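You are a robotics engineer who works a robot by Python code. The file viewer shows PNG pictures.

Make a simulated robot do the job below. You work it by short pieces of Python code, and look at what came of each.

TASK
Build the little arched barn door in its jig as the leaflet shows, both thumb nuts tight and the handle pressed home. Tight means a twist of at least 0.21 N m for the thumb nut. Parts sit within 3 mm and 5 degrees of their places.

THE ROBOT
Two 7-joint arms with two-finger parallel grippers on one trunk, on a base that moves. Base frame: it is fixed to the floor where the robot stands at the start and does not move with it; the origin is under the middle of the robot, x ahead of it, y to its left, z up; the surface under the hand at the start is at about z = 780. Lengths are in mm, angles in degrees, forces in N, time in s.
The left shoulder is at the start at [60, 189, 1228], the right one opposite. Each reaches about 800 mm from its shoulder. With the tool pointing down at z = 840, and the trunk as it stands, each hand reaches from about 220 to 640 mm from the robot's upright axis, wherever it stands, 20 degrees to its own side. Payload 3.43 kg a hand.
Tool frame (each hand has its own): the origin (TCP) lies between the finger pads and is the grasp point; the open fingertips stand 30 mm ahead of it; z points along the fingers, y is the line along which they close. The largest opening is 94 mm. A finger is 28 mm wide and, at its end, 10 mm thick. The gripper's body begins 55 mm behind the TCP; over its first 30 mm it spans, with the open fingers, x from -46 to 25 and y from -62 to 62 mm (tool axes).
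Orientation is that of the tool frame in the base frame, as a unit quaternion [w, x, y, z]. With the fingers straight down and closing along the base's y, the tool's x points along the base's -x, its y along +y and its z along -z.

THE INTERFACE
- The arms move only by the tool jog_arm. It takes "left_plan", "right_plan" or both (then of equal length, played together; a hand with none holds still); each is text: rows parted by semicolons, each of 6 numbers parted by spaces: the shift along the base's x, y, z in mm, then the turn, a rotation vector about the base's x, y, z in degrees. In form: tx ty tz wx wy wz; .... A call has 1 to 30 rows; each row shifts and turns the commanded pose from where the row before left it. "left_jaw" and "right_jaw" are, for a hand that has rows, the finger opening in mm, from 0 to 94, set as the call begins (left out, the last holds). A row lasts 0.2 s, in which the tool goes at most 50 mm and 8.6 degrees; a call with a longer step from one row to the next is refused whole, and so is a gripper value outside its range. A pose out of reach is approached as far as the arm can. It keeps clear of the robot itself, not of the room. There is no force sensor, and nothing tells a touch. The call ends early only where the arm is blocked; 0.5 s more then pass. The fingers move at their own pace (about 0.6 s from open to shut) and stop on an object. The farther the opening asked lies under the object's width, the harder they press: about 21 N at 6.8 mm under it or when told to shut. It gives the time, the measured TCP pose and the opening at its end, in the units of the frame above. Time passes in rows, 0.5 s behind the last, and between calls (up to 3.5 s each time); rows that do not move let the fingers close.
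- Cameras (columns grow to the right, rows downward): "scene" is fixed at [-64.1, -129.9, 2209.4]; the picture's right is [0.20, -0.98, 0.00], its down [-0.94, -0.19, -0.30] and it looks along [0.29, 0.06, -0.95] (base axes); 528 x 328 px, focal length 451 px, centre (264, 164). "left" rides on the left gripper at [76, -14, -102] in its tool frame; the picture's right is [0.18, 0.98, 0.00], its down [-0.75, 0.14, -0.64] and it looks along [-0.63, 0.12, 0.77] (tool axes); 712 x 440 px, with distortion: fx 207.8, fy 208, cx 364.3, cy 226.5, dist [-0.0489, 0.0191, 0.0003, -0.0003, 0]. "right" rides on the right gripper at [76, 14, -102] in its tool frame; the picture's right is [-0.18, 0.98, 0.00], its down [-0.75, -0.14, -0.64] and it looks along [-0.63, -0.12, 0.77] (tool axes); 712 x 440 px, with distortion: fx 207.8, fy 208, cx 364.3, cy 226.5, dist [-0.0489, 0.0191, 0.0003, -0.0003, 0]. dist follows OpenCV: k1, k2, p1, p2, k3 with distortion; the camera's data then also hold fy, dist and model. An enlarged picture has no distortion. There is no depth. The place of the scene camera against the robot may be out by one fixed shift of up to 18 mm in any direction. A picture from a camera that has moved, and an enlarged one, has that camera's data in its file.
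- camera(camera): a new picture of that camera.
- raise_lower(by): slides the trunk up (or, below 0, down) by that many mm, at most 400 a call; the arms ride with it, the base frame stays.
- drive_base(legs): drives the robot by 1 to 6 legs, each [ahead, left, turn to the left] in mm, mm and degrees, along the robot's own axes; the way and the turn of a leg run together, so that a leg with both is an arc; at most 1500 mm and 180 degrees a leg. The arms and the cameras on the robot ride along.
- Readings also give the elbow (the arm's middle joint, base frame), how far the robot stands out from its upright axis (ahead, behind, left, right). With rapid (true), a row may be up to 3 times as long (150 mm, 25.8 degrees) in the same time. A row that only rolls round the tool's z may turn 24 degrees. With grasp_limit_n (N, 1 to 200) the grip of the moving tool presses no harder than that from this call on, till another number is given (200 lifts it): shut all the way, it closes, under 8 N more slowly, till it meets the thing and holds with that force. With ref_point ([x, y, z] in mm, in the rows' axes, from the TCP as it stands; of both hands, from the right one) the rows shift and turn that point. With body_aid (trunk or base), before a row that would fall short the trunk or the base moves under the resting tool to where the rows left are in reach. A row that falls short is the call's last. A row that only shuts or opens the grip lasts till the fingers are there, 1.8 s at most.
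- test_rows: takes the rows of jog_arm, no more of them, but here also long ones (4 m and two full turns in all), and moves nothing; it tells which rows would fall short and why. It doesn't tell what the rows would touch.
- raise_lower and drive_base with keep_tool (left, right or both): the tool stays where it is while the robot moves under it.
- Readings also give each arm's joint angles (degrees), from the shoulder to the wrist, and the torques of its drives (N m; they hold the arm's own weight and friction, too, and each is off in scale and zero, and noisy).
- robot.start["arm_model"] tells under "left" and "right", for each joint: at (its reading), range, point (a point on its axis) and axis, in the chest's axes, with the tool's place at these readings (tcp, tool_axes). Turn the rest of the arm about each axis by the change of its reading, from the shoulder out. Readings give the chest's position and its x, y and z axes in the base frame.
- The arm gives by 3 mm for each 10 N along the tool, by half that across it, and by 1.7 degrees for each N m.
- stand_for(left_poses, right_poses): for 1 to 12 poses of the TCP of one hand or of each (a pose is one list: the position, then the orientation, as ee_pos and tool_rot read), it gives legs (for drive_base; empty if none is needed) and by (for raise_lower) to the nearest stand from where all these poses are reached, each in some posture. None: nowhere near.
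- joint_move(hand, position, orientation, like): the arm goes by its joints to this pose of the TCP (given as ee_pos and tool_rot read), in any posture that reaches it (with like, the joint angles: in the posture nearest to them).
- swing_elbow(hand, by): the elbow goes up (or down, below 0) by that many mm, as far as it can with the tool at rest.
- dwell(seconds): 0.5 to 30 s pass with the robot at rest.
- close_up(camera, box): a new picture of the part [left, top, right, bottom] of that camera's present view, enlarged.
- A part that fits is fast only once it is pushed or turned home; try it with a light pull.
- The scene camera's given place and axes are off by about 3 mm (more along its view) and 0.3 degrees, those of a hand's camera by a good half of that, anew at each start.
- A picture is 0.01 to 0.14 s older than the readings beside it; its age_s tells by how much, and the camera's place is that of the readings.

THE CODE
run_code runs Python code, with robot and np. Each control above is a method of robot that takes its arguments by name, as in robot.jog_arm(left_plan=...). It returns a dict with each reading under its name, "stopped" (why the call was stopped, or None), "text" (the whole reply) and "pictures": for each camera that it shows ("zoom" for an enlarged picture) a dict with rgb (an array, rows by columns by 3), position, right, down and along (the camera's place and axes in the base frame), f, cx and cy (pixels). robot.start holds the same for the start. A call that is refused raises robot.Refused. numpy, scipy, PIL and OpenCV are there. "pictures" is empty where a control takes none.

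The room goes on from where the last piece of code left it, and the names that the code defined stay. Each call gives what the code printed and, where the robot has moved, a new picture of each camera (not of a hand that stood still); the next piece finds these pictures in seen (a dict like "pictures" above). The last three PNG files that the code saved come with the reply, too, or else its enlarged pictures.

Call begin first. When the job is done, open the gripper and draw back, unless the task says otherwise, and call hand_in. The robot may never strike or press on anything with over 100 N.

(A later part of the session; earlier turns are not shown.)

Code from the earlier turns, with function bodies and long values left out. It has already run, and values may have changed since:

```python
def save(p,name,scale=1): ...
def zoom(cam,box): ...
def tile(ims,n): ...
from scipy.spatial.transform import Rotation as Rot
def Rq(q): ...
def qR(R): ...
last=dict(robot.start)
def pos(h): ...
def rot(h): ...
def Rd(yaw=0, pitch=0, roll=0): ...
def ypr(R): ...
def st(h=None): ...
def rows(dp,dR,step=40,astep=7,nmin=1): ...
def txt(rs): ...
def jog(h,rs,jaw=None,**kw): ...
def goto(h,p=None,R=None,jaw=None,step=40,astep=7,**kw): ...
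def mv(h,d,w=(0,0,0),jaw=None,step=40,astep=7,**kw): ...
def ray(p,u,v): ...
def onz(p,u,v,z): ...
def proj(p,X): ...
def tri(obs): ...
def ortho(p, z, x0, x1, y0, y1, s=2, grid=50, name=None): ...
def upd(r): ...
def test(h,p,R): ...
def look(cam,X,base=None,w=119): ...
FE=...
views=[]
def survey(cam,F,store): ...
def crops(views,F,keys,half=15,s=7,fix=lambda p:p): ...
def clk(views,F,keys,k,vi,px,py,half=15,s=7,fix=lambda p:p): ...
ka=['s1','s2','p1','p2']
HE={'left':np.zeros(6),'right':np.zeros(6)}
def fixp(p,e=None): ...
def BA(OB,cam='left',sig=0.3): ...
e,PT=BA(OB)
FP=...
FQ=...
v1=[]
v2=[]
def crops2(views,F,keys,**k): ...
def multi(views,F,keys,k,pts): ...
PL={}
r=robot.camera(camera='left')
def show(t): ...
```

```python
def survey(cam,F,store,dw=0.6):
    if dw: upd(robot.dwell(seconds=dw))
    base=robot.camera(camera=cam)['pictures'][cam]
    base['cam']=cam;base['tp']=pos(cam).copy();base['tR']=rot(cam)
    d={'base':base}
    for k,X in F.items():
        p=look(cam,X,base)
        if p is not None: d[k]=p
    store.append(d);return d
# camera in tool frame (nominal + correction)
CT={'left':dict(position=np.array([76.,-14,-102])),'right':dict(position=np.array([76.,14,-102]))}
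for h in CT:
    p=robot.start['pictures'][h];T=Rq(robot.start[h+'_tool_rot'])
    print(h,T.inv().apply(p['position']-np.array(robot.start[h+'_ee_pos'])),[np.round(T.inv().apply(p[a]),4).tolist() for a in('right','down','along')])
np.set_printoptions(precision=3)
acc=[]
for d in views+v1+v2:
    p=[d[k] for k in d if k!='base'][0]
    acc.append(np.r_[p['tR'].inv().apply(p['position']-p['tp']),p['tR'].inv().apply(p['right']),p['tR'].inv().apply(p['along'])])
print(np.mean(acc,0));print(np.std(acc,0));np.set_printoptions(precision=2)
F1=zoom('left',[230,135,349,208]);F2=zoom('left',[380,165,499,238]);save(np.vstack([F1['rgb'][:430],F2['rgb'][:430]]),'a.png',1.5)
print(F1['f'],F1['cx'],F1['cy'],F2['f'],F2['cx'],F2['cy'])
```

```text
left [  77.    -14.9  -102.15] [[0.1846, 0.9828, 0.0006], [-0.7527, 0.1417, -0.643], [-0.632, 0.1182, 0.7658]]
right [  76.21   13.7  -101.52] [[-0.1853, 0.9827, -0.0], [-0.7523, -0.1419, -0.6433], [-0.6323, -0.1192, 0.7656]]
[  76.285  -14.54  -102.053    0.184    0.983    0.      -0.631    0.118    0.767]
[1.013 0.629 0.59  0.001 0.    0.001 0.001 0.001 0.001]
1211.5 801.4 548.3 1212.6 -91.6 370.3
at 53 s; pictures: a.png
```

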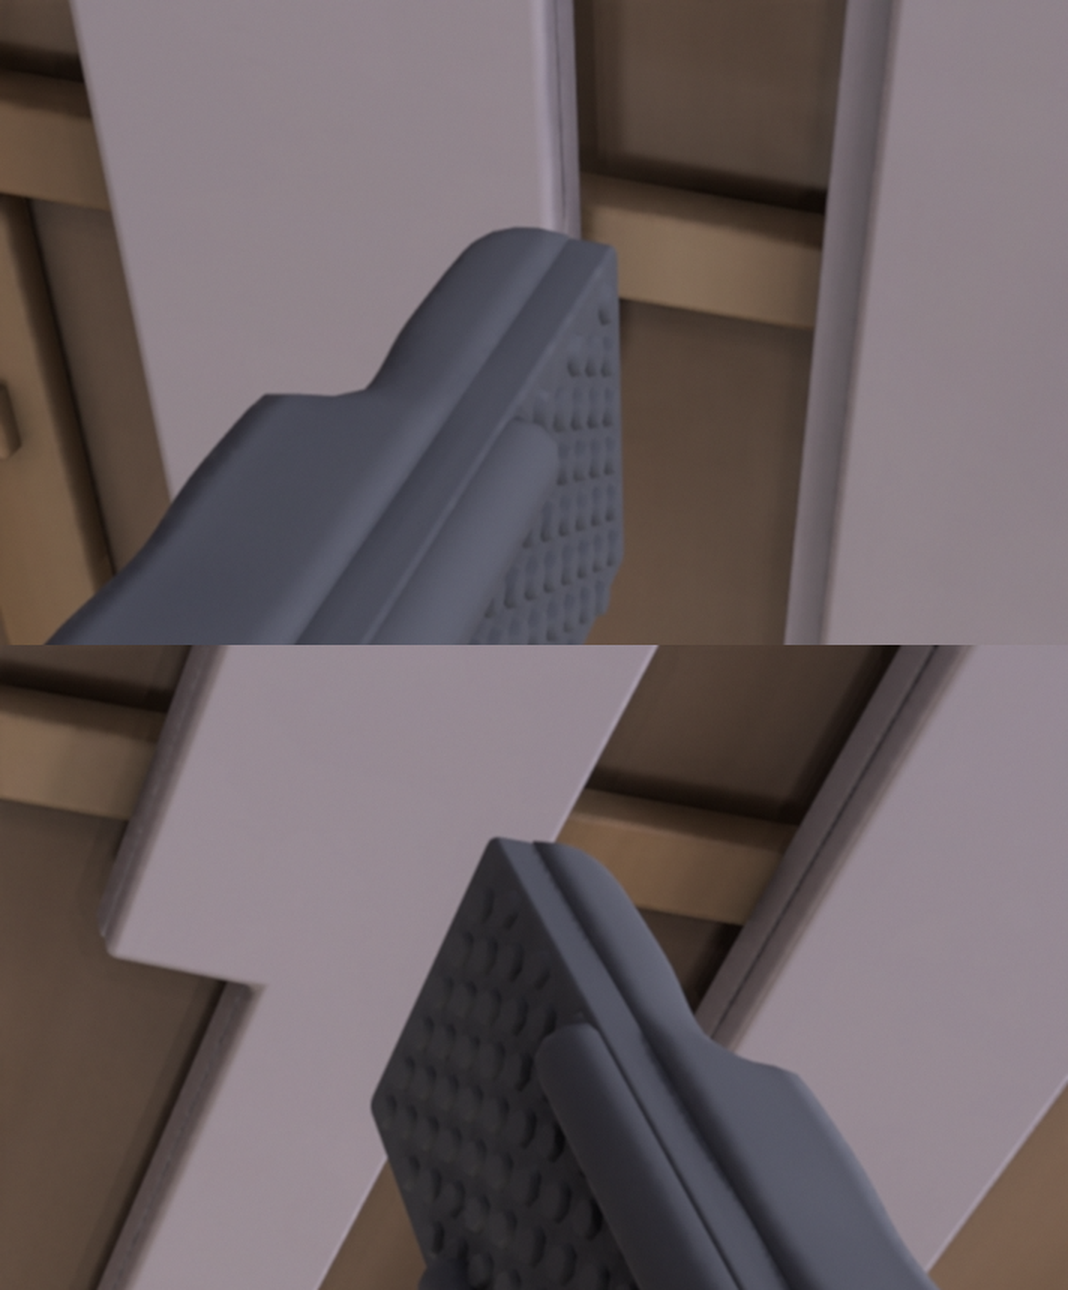

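```python
def nrm(v): v=np.array(v,float);return v/np.linalg.norm(v)
def mkct(h):
    s=1 if h=='left' else -1
    al=nrm([-0.6315,0.1183*s,0.7663]);ri=nrm([0.1842*s,0.9829,0]);dn=np.cross(al,ri)
    return dict(position=np.array([76.1,-14.2*s,-102.]),right=ri,down=dn,along=al)
CT={h:mkct(h) for h in('left','right')}
def intool(p,h=None):
    h=h or p['cam'];q=dict(p);e=HE[h];D=Rot.from_rotvec(e[3:],degrees=True)
    q['position']=CT[h]['position']+e[:3]
    for a in('right','down','along'): q[a]=D.apply(CT[h][a])
    q['cam']='scene';return q
def onpl(p,u,v,ax,val):
    d=ray(p,u,v);return p['position']+d*(val-p['position'][ax])/d[ax]
a=intool(F1,'left');b=intool(F2,'left')
for u,v in((616,249),(623,565),(550,430)): print(onpl(a,u/1.5,v/1.5,1,-47))
for u,v in((495,837-645),(371,1106-645),(545,1035-645)): print(onpl(b,u/1.5,v/1.5,1,47))
```

```text
[ 16.32 -47.    24.88]
[-10.62 -47.    24.63]
[ 11.48 -47.     6.6 ]
[15.52 47.   26.19]
[-11.73  47.    26.4 ]
[10.79 47.    5.62]
at 53 s; pictures: none, as the robot has not moved
```

```python
HE['left'][2]=0.1
def fixp(p,e=None):
    if p.get('cam','scene')=='scene' or 'tR' not in p: return p
    h=p['cam']
    if e is None: e=HE[h]
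    q=dict(p);T=p['tR']
    D=Rot.from_rotvec(T.apply(e[3:]),degrees=True)
    q['position']=0.5*(p['position']+p['tp']+T.apply(CT[h]['position']))+T.apply(e[:3])
    for a in('right','down','along'): q[a]=D.apply(p[a])
    q['cam']='scene'
    return q
def zz(cam,box):
    p=zoom(cam,box);p['cam']=cam
    if cam!='scene': p['tp']=pos(cam).copy();p['tR']=rot(cam)
    return p
goto('left',[669.7,257,880],Rd(-89.1),jaw=76)
goto('left',[669.7,257,850],Rd(-89.1),step=20);st('left')
p=zz('left',[230,0,510,240])
ortho(fixp(p),803.3,620,720,210,360,6,10,'a.png');
```

```text
left pos [670.5 260.2 850. ] ypr [-89.19  -0.08  -0.08] open 76.0 q [7.9, 80.3, 6.8, 49.5, 0.0, 43.4, -97.0] tq [0.19, -16.72, -9.4, -3.57, 0.01, 0.02, -0.05]
at 57 s; pictures: scene, left, a.png
```

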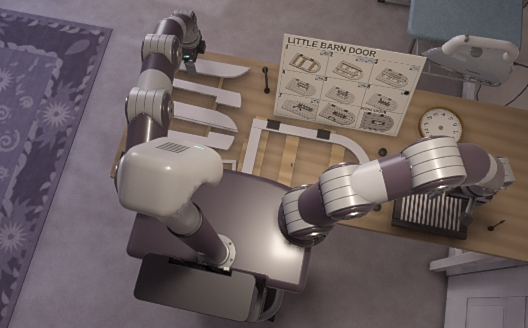

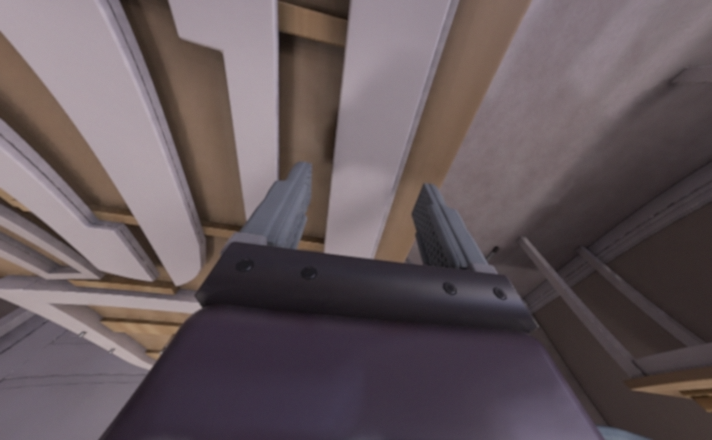

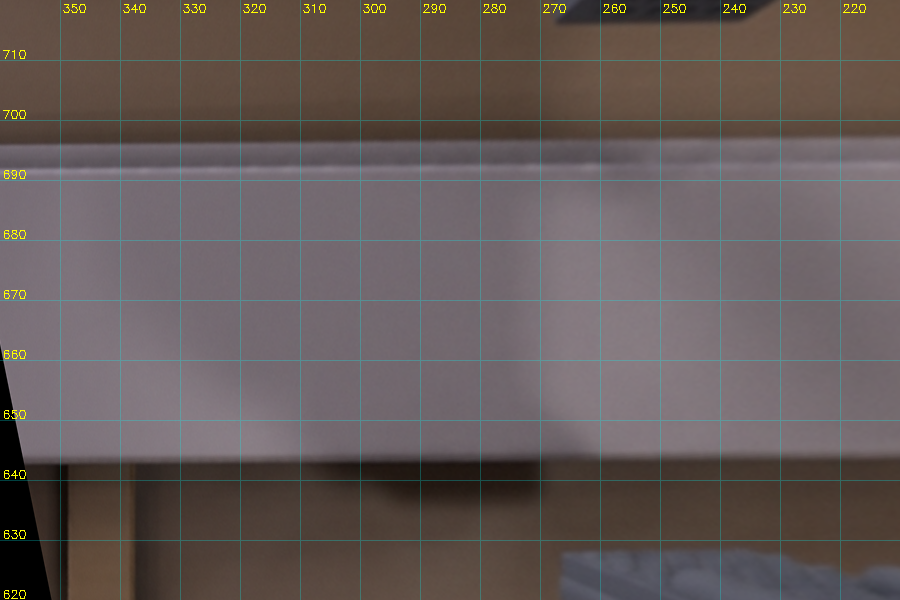

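```python
cum={'left':np.zeros(3),'right':np.zeros(3)};clog={'left':[],'right':[]}
def jog(h,rs,jaw=None,**kw):
    r=None
    for i in range(0,len(rs),30):
        a={h+'_plan':txt(rs[i:i+30])}
        if jaw is not None: a[h+'_jaw']=jaw
        r=upd(robot.jog_arm(**a,**kw))
        cum[h]=cum[h]+np.sum(rs[i:i+30],0)[:3];clog[h].append(pos(h)-cum[h])
        if r['stopped'] or 'out of reach' in r['text']: break
    return r
def grip(h,jaw,n=4,**kw):
    return jog(h,[np.zeros(6)]*n,jaw,**kw)
mv('left',[0.5,-2,-29],step=10);st('left')
grip('left',0);st('left');gD=pos('left').copy()
mv('left',[0,0,25],step=8);st('left')
print(np.array(clog['left']))
p=zz('left',[230,100,510,260]);save(p,'a.png',2)
```

```text
left pos [671.8 260.2 820.6] ypr [-89.19   0.    -0.16] open 76.0 q [7.8, 87.2, 4.9, 43.5, 0.0, 44.4, -96.9] tq [-0.33, -17.05, -9.31, -3.38, 0.01, -0.05, -0.03]
left pos [671.4 259.6 820.7] ypr [-89.03   0.08  -0.4 ] open 54.9 q [7.7, 87.2, 4.9, 43.4, -0.1, 44.6, -96.7] tq [-0.4, -17.27, -9.34, -3.7, 0.05, -0.12, -0.07]
left pos [671.3 258.1 847.9] ypr [-89.03   0.08  -0.4 ] open 54.9 q [7.5, 81.7, 6.3, 47.8, -0.2, 44.4, -96.5] tq [-0.02, -17.0, -9.97, -3.76, 0.02, -0.04, -0.09]
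[[671.3 262.2 849.6]
 [670.9 261.6 849.7]
 [670.8 260.1 851.9]]
at 60 s; pictures: scene, left, a.png
```

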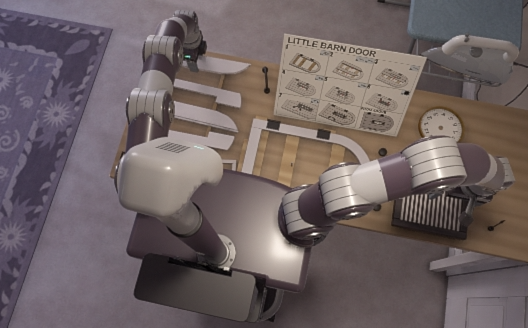

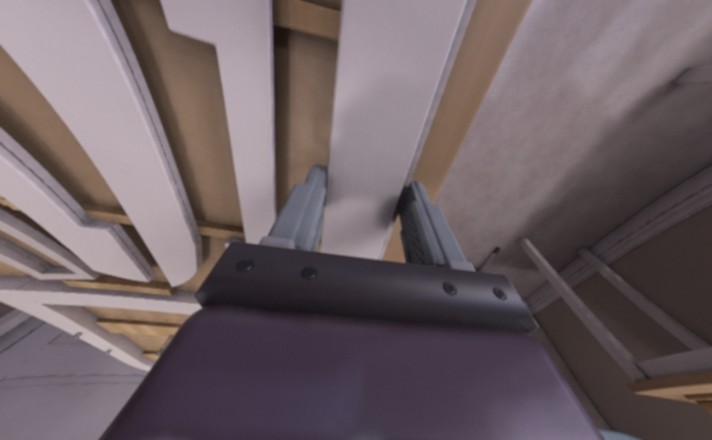

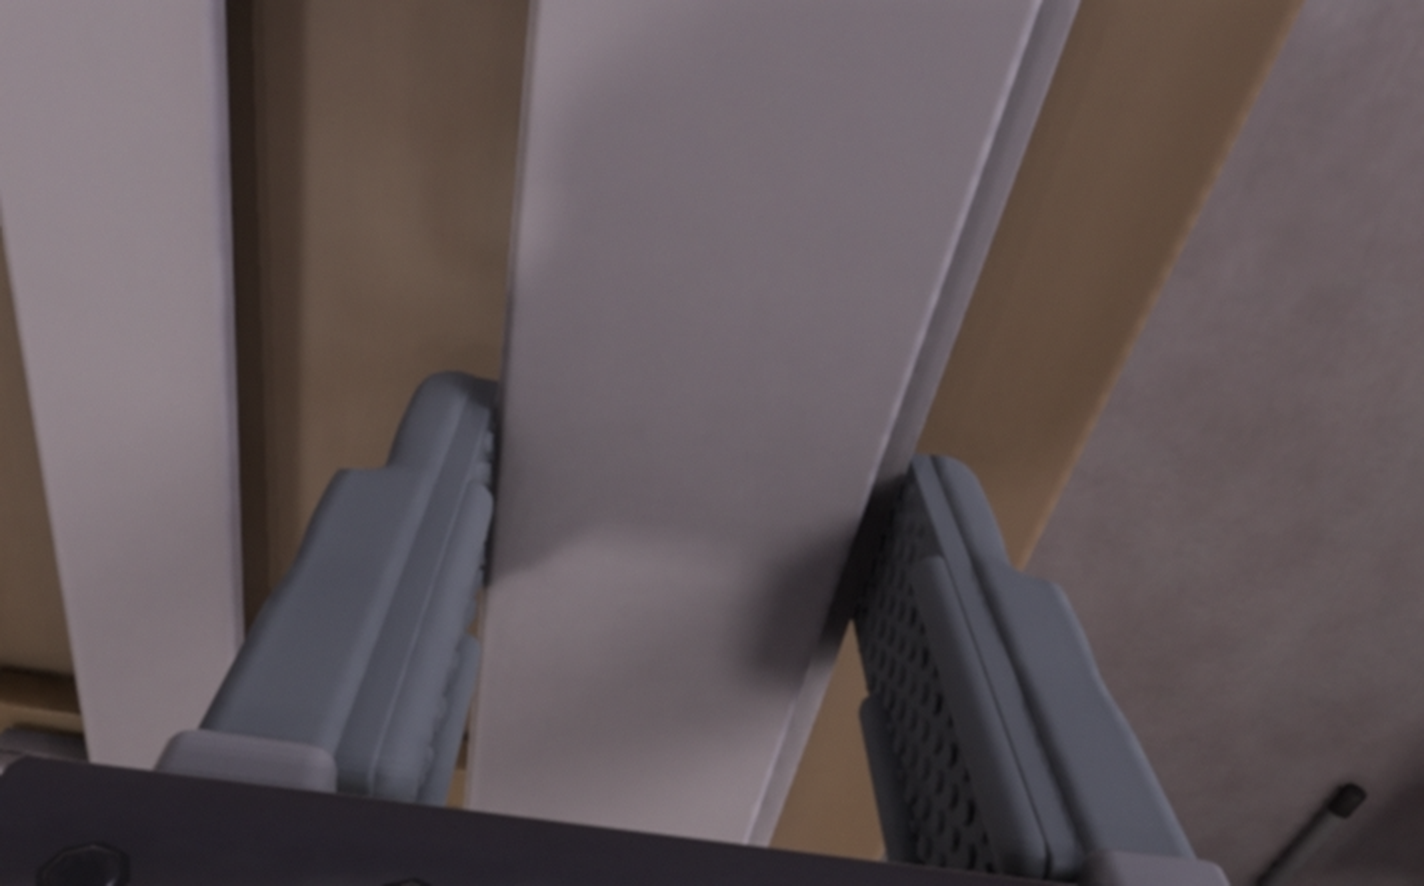

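```python
mv('left',[0,0,50],step=20)
goto('left',[420,200,898],Rd(-90.15),step=30)
goto('left',[400,-166,898],Rd(-90.15),step=30)
goto('left',[323,-167,865],Rd(-90.15),step=20);st('left')
print(test('right',[370,-400,930],Rd(90)))
goto('right',[380,-440,1000],Rd(90));goto('right',[370,-400,930],Rd(90));st('right')
```

```text
left pos [ 323.7 -168.9  864.3] ypr [-90.    -0.24  -0.24] open 54.9 q [-63.1, 68.5, -5.3, 104.4, 1.2, 12.2, -28.0] tq [0.26, -14.66, -7.5, -1.26, 0.09, 0.02, -0.13]
every row is in reach
right pos [ 371.9 -400.   931.3] ypr [90.16  0.24  0.24] open 94.2 q [42.4, 23.7, 45.8, 100.0, -2.3, 10.4, -130.3] tq [0.17, -12.57, -6.82, -1.69, 0.04, -0.06, -0.02]
at 73 s; pictures: scene, right, left
```

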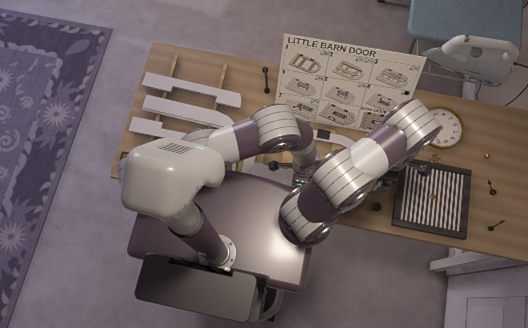

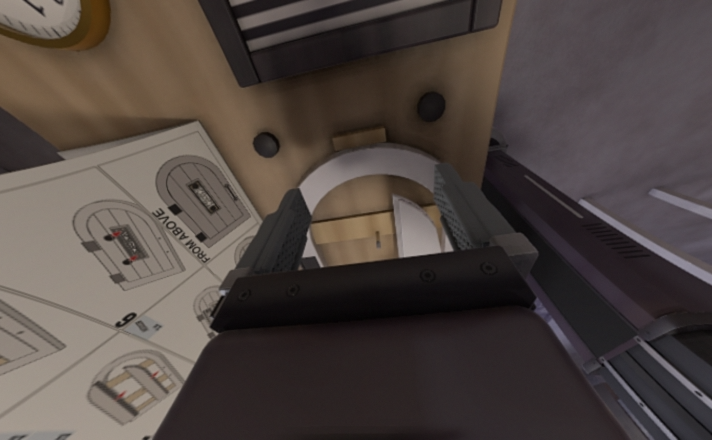

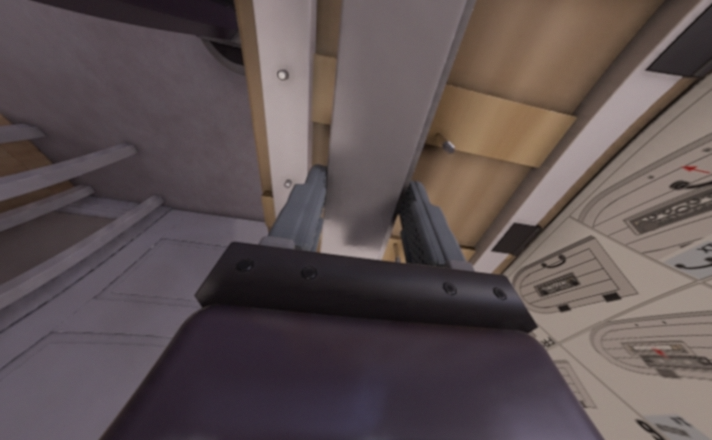

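```python
def zon(p,u,v,xy):
    d=ray(p,u,v);t=((np.array(xy[:2])-p['position'][:2])@d[:2])/(d[:2]@d[:2]);return p['position']+t*d
for k,a in (('s2',(2,462,333)),('s1',(2,562,122)),('s2',(5,1068,252))):
    p,u,v=clk(views,FE,ka,k,*a);print(zon(fixp(p),u,v,PT[k]))
goto('left',[322,-167,833],Rd(-90.15),step=10);upd(robot.dwell(seconds=.5));st('left')
p=look('right',[335,-340,805]);save(p,'c.png',2)
ortho(fixp(p),810,270,400,-400,-280,7,10,'a.png')
p=look('scene',[322,-12,805],w=88);ortho(p,816,260,400,-60,60,6,10,'b.png');
```

```text
[ 378.56 -262.51  787.41]
[ 379.09 -133.41  788.2 ]
[ 380.59 -263.3   788.88]
left pos [ 321.4 -166.2  831.1] ypr [-90.32   0.16  -0.  ] open 54.9 q [-63.7, 73.5, -4.2, 100.4, -1.2, 10.3, -25.5] tq [-0.13, -14.58, -7.43, -0.88, 0.03, -0.02, -0.09]
at 75 s; pictures: scene, left, c.png, a.png, b.png
```

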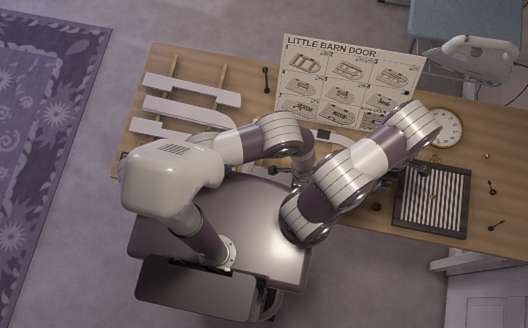

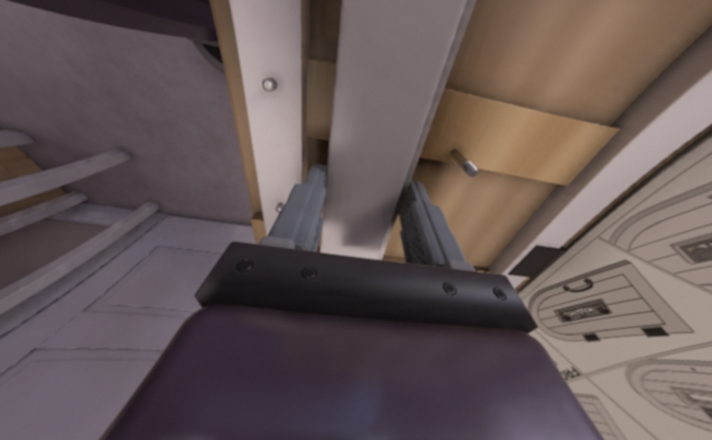

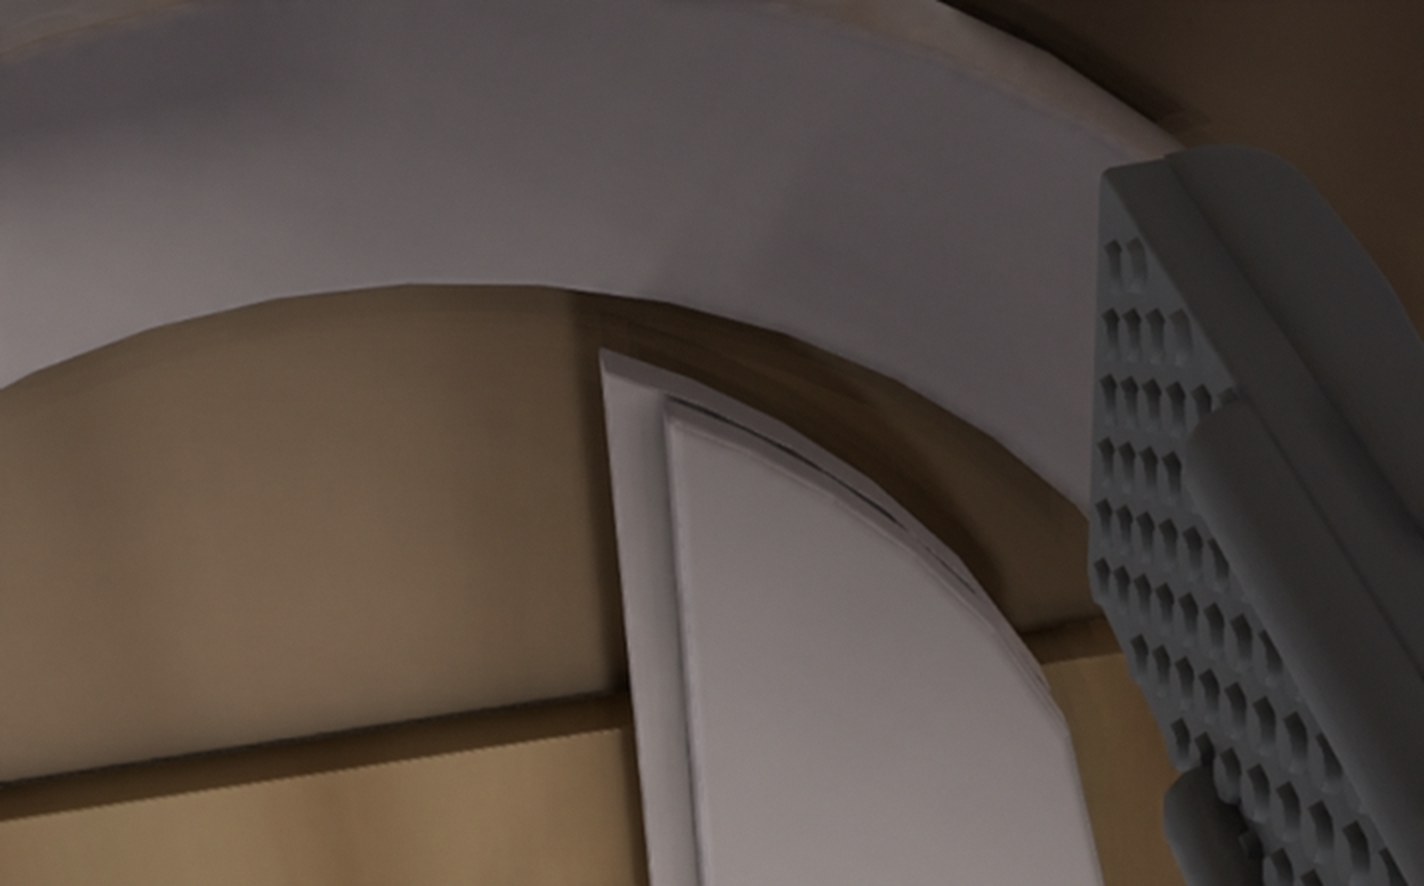

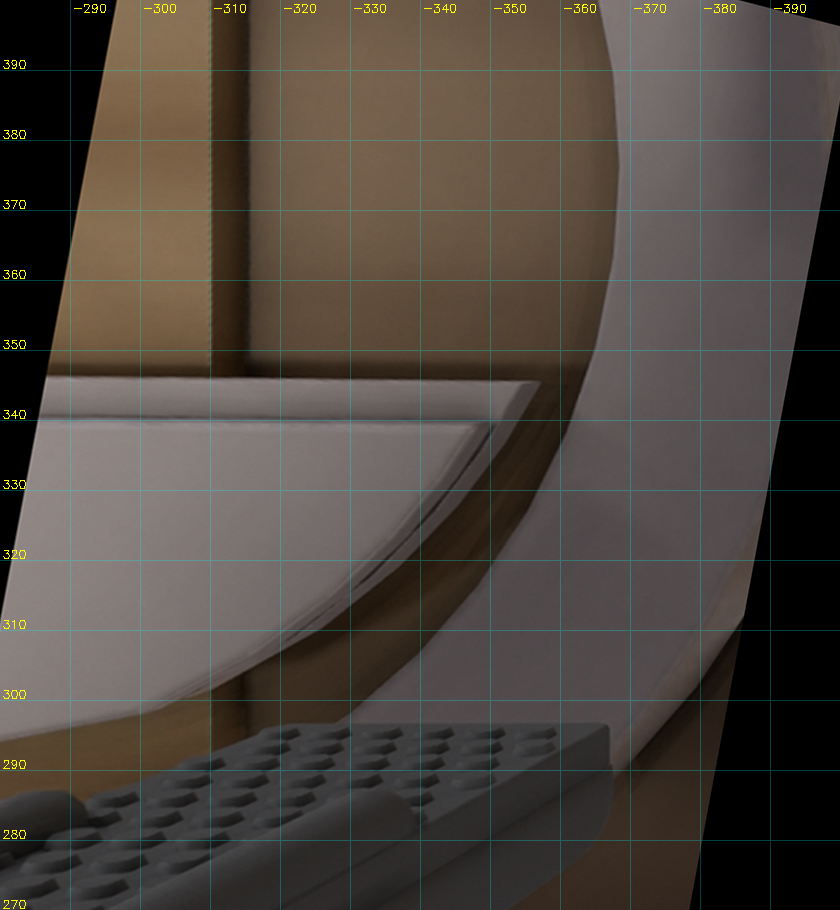

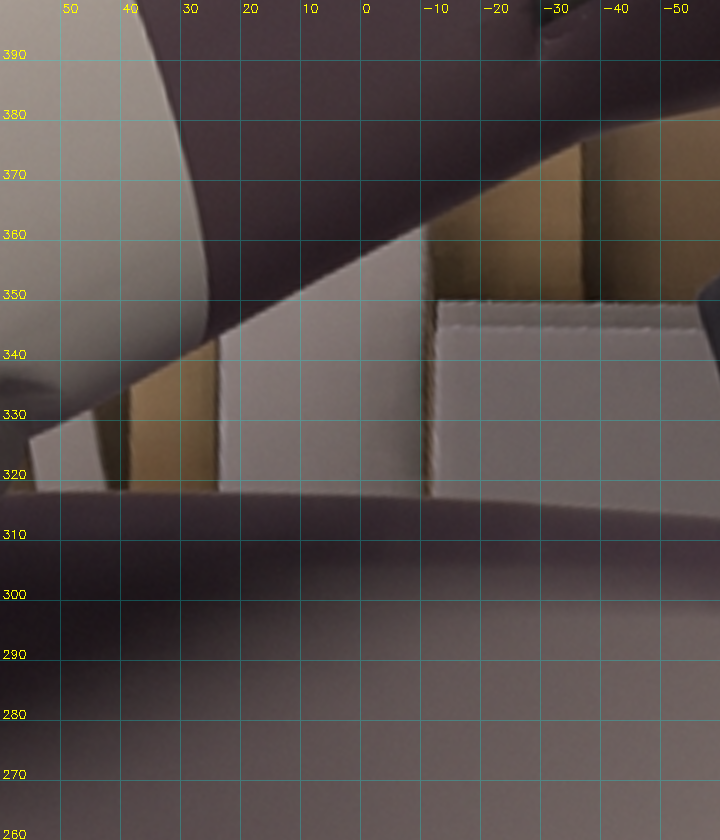

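```python
mv('left',[0,0,-8],w=(0,0,.4),step=3);st('left')
mv('left',[0,0,-7.5],step=2);st('left')
grip('left',63,n=3);st('left')
mv('left',[0,0,45],step=10);st('left')
p=look('right',[325,-340,800]);ortho(fixp(p),800,270,400,-400,-280,7,10,'a.png')
p=look('scene',[322,-12,805],w=88);ortho(p,800,260,400,-60,60,6,10,'b.png');
```

```text
left pos [ 320.3 -166.5  824.6] ypr [-89.84   0.32   0.16] open 54.9 q [-63.7, 74.6, -4.0, 99.5, -1.1, 10.0, -25.0] tq [-0.04, -15.12, -7.13, -0.92, 0.1, -0.13, -0.15]
left pos [ 321.7 -168.1  820.1] ypr [-89.84   0.16  -0.16] open 54.9 q [-63.6, 75.7, -4.0, 98.3, -0.3, 10.1, -26.0] tq [-0.92, -12.29, -5.79, -0.79, 0.09, -0.06, -0.01]
left pos [ 321.7 -166.7  817.5] ypr [-89.84   0.32  -0.16] open 63.3 q [-63.6, 75.9, -3.9, 98.2, 0.0, 10.0, -26.4] tq [-0.3, -14.22, -7.11, -0.55, -0.03, -0.03, 0.0]
left pos [ 321.3 -166.1  859.7] ypr [-89.84   0.32  -0.16] open 63.3 q [-63.6, 68.6, -3.9, 103.5, 0.0, 12.0, -26.3] tq [-0.3, -14.4, -7.65, -1.11, 0.05, -0.04, -0.04]
at 79 s; pictures: scene, left, a.png, b.png
```

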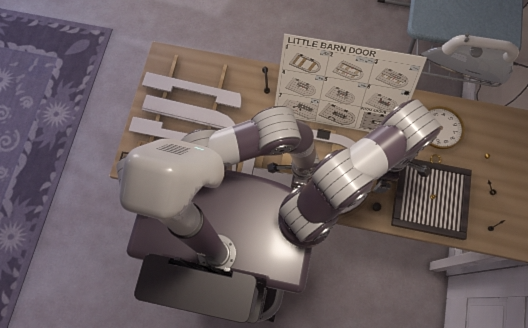

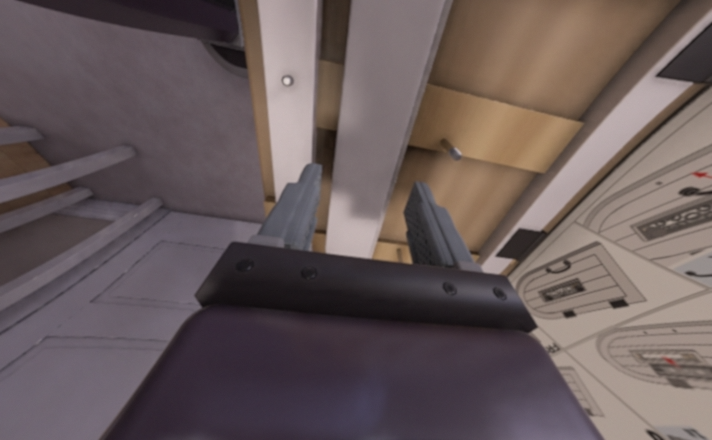

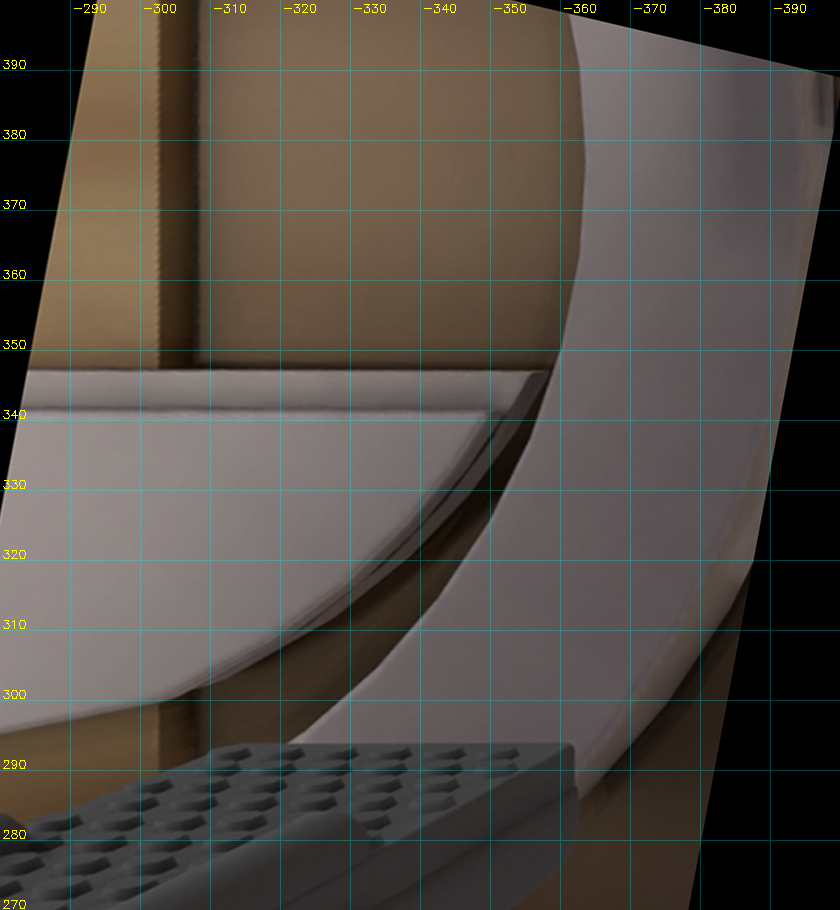

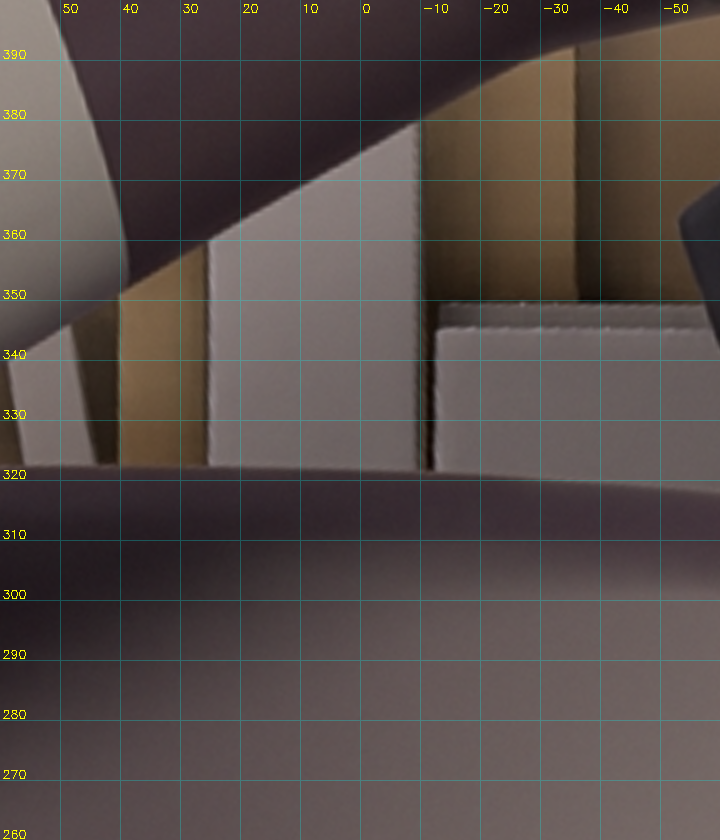

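```python
goto('left',[366,-178,860],Rd(-90.15),jaw=0,step=20)
mv('left',[0,0,-43],step=10);st('left')
mv('left',[-12,1,0],step=3);st('left')
mv('left',[-8,1.5,0],step=2);st('left')
def both(name='a.png'):
    p=look('right',[315,-325,800]);a=ortho(fixp(p),800,260,380,-380,-260,5,10)
    p=look('scene',[322,-12,805],w=88);b=ortho(p,800,260,380,-60,60,5,10)
    save(np.hstack([b,a]),name)
both()
p=zz('left',[230,20,510,240]);ortho(fixp(p),800,250,400,-200,-70,6,10,'b.png');
```

```text
left pos [ 365.2 -180.3  818.5] ypr [-90.16   0.16   0.16] open 0.0 q [-59.1, 78.0, -4.7, 90.4, -0.6, 16.3, -30.6] tq [-0.38, -15.1, -7.4, -1.29, 0.0, -0.15, -0.04]
left pos [ 354.8 -179.2  818.6] ypr [-90.32   0.08   0.24] open 0.0 q [-60.3, 77.1, -4.0, 92.0, -0.7, 14.8, -29.3] tq [-0.01, -14.89, -7.24, -0.96, 0.09, -0.05, -0.05]
left pos [ 345.4 -176.6  819.4] ypr [-90.32   0.08   0.24] open 0.0 q [-61.3, 76.4, -3.4, 93.3, -0.8, 13.7, -28.2] tq [0.35, -14.75, -7.07, -0.83, 0.05, -0.07, -0.09]
at 85 s; pictures: scene, left, a.png, b.png
```

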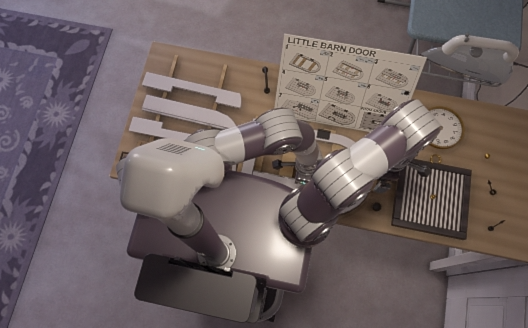

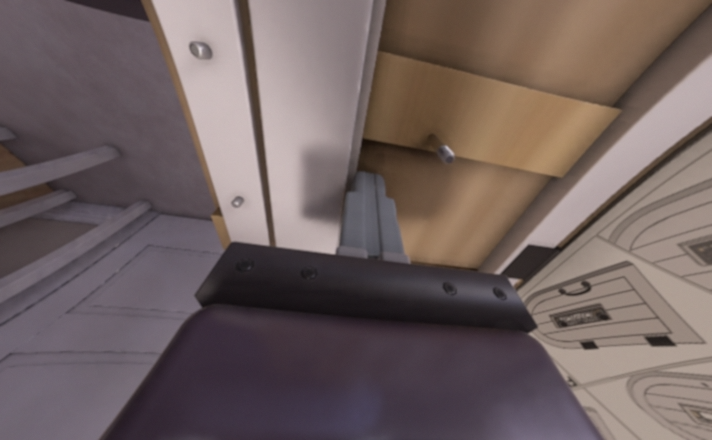

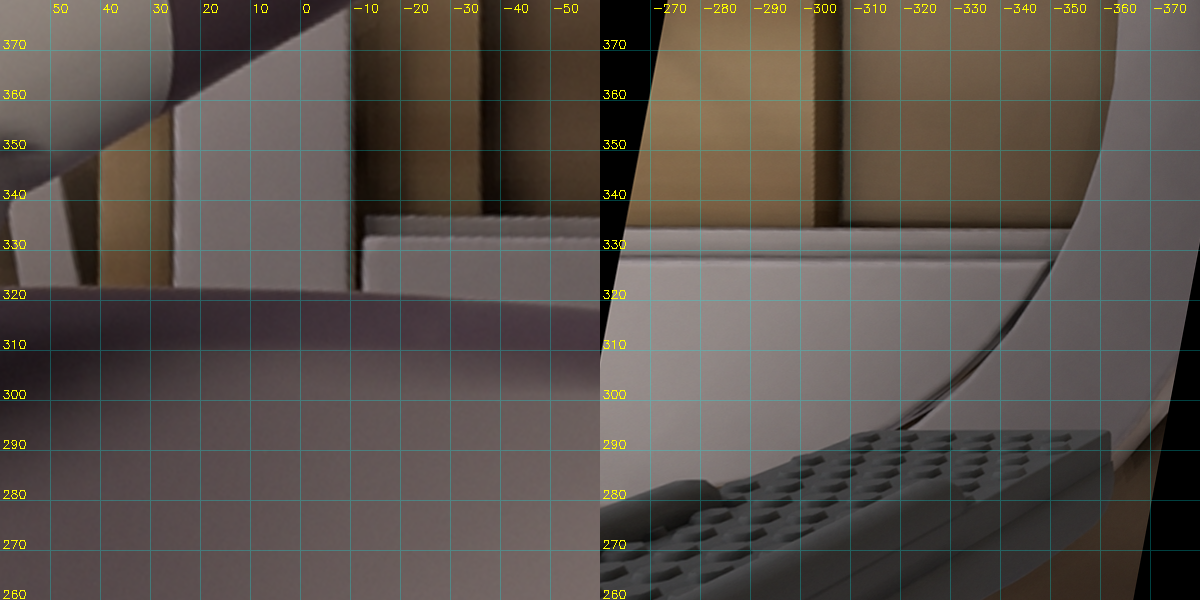

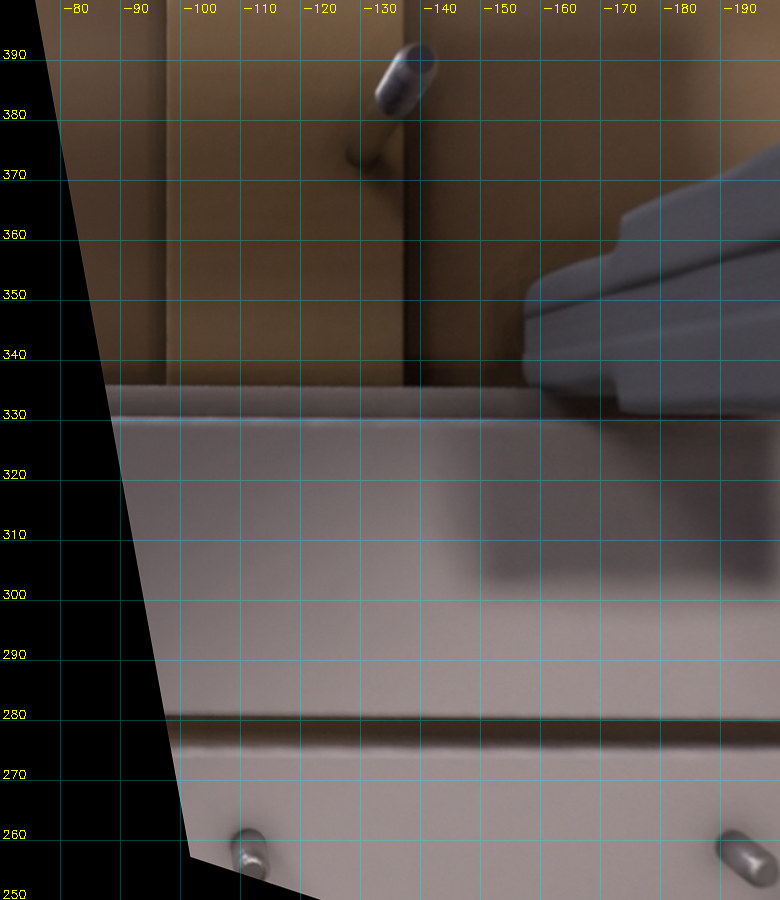

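```python
mv('left',[-5,1.5,0],step=1.5);st('left')
both()
p=zz('left',[150,0,510,240]);ortho(fixp(p),800,250,400,-200,-70,6,10,'b.png');
```

```text
left pos [ 340.7 -174.4  819.2] ypr [-90.32   0.08   0.24] open 0.0 q [-61.7, 75.9, -3.0, 94.1, -0.9, 12.8, -27.7] tq [-0.5, -14.17, -6.88, -0.78, 0.04, 0.02, -0.03]
at 86 s; pictures: scene, left, a.png, b.png
```

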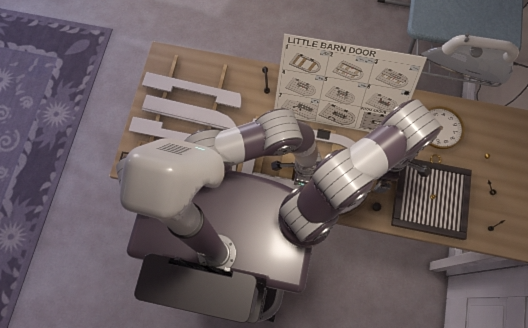

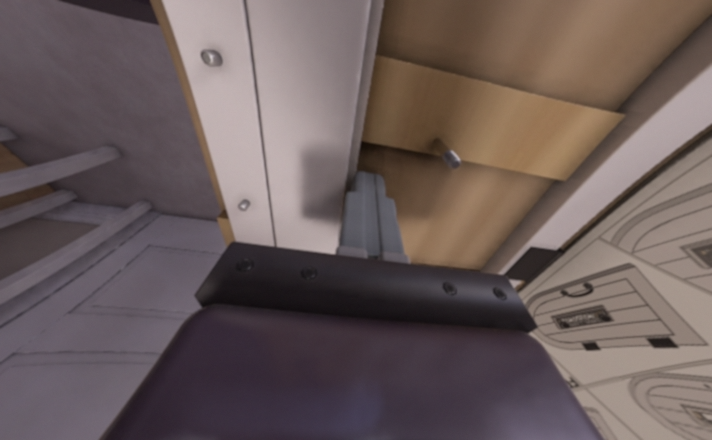

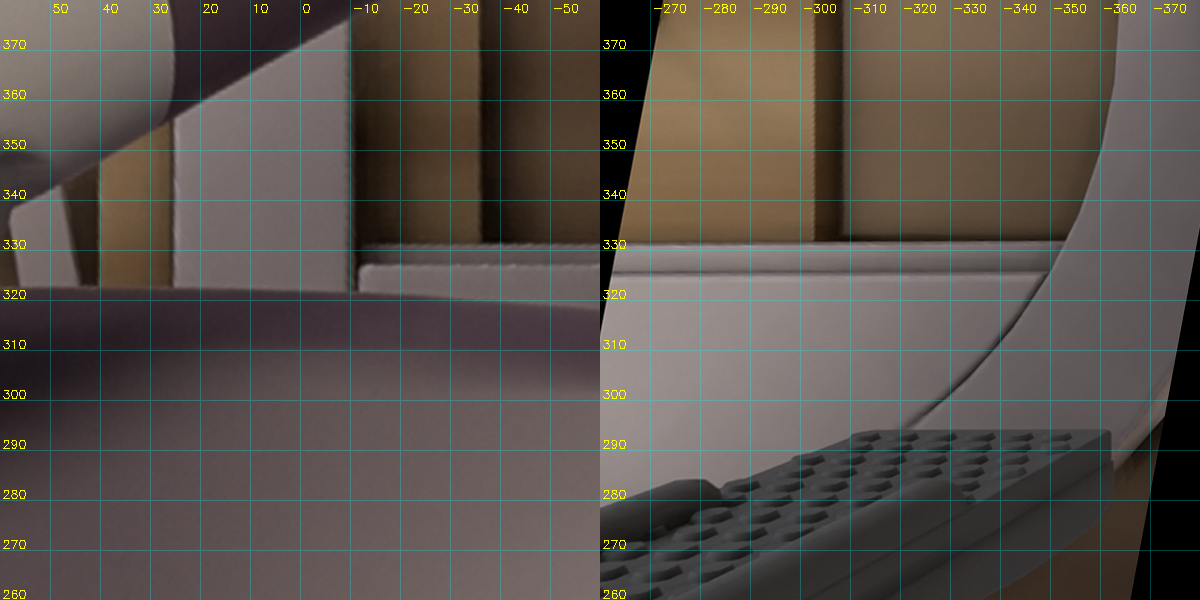

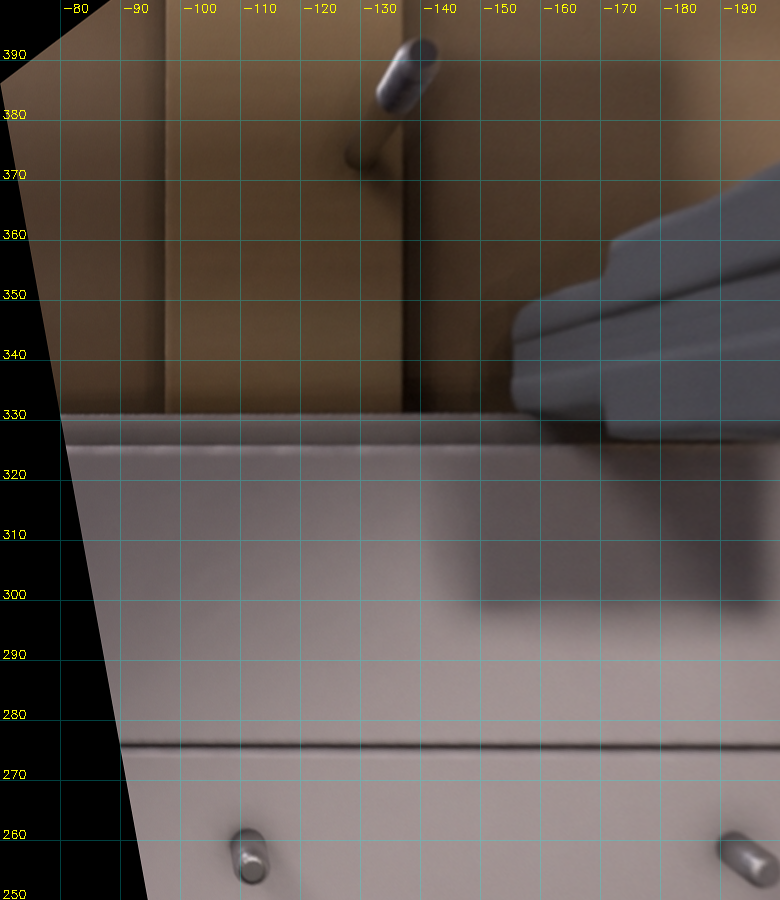

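```python
mv('left',[5,0,0],step=3);mv('left',[10,0,70],step=20)
goto('left',[420,100,900],Rd(-91),jaw=72)
goto('left',[491,249,880],Rd(-92.4))
mv('left',[0,0,-32],step=15);st('left')
p=zz('left',[230,0,510,240])
ortho(fixp(p),803.3,440,540,210,360,6,10,'a.png');
```

```text
left pos [490.3 249.4 849. ] ypr [-92.59  -0.09  -0.24] open 71.7 q [10.2, 64.6, 4.1, 109.0, 2.8, 2.4, -105.6] tq [0.05, -13.5, -6.26, -0.07, 0.07, -0.17, -0.07]
at 92 s; pictures: scene, left, a.png
```

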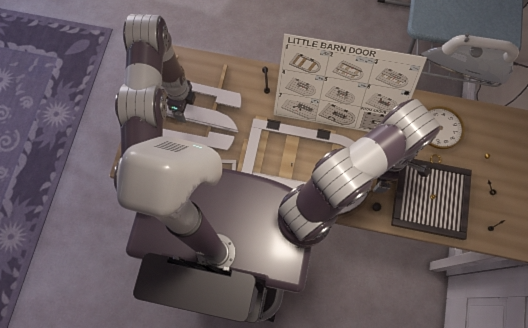

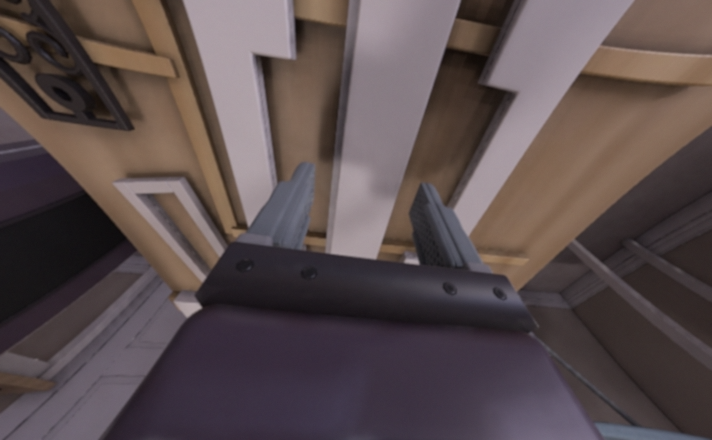

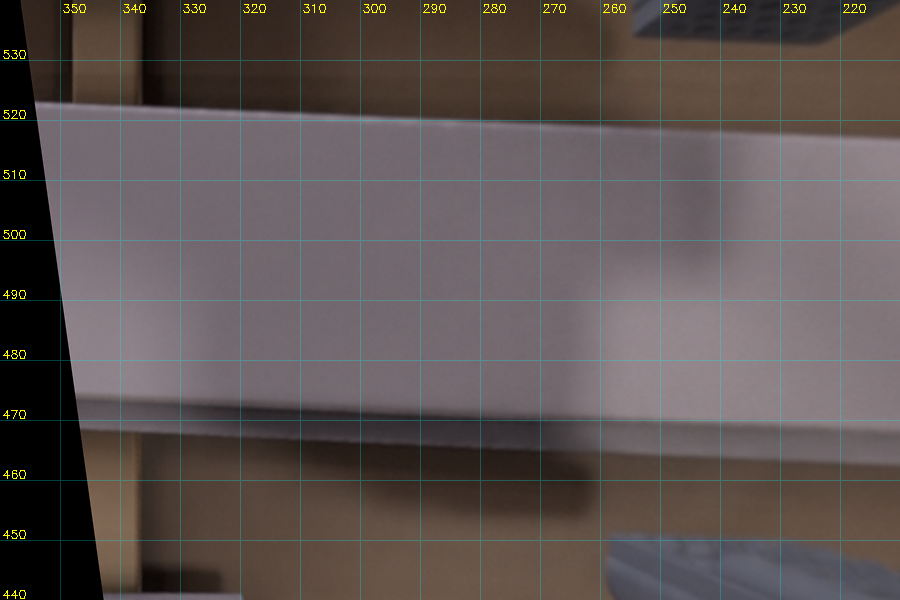

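```python
mv('left',[0.5,0,-28],step=10);st('left')
grip('left',0);st('left');gB=pos('left').copy()
mv('left',[0,0,25],step=8);mv('left',[0,0,50],step=20);st('left')
goto('left',[440,150,895],Rd(-90.15),step=30)
goto('left',[435,-166,880],Rd(-90.15),step=30)
mv('left',[0,0,-46],step=12);upd(robot.dwell(seconds=.5));st('left')
def both(xc,z=800,name='a.png',zs=None):
    p=look('right',[xc,-330,z]);a=ortho(fixp(p),z,xc-60,xc+60,-380,-260,5,10)
    p=look('scene',[xc,-12,z],w=88);b=ortho(p,zs or z,xc-60,xc+60,-60,60,5,10)
    save(np.hstack([b,a]),name)
both(430,805,zs=816)
p=zz('left',[230,0,560,260]);ortho(fixp(p),816,370,510,-200,-70,6,10,'b.png');
```

```text
left pos [491.1 250.5 821.8] ypr [-92.59  -0.09  -0.24] open 71.7 q [10.3, 69.0, 5.3, 104.7, 4.3, 1.1, -107.2] tq [-0.77, -13.75, -6.06, -0.34, 0.0, -0.12, -0.14]
left pos [491.4 250.1 822.7] ypr [-92.75  -0.09  -0.24] open 55.0 q [10.3, 69.1, 5.1, 104.6, 3.7, 1.3, -106.7] tq [-0.05, -13.1, -6.15, -0.07, 0.08, -0.19, -0.14]
left pos [490.  249.5 895.5] ypr [-92.75  -0.09  -0.24] open 55.0 q [10.0, 56.4, 4.0, 113.6, 0.3, 6.2, -103.0] tq [0.17, -12.79, -6.92, -0.83, 0.04, 0.01, -0.08]
left pos [ 432.6 -165.5  830.5] ypr [-90.16  -0.32   0.  ] open 55.0 q [-50.7, 75.7, 0.7, 80.8, 0.7, 22.2, -40.1] tq [-0.02, -16.02, -8.31, -2.17, 0.02, -0.04, -0.01]
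at 102 s; pictures: scene, left, a.png, b.png
```

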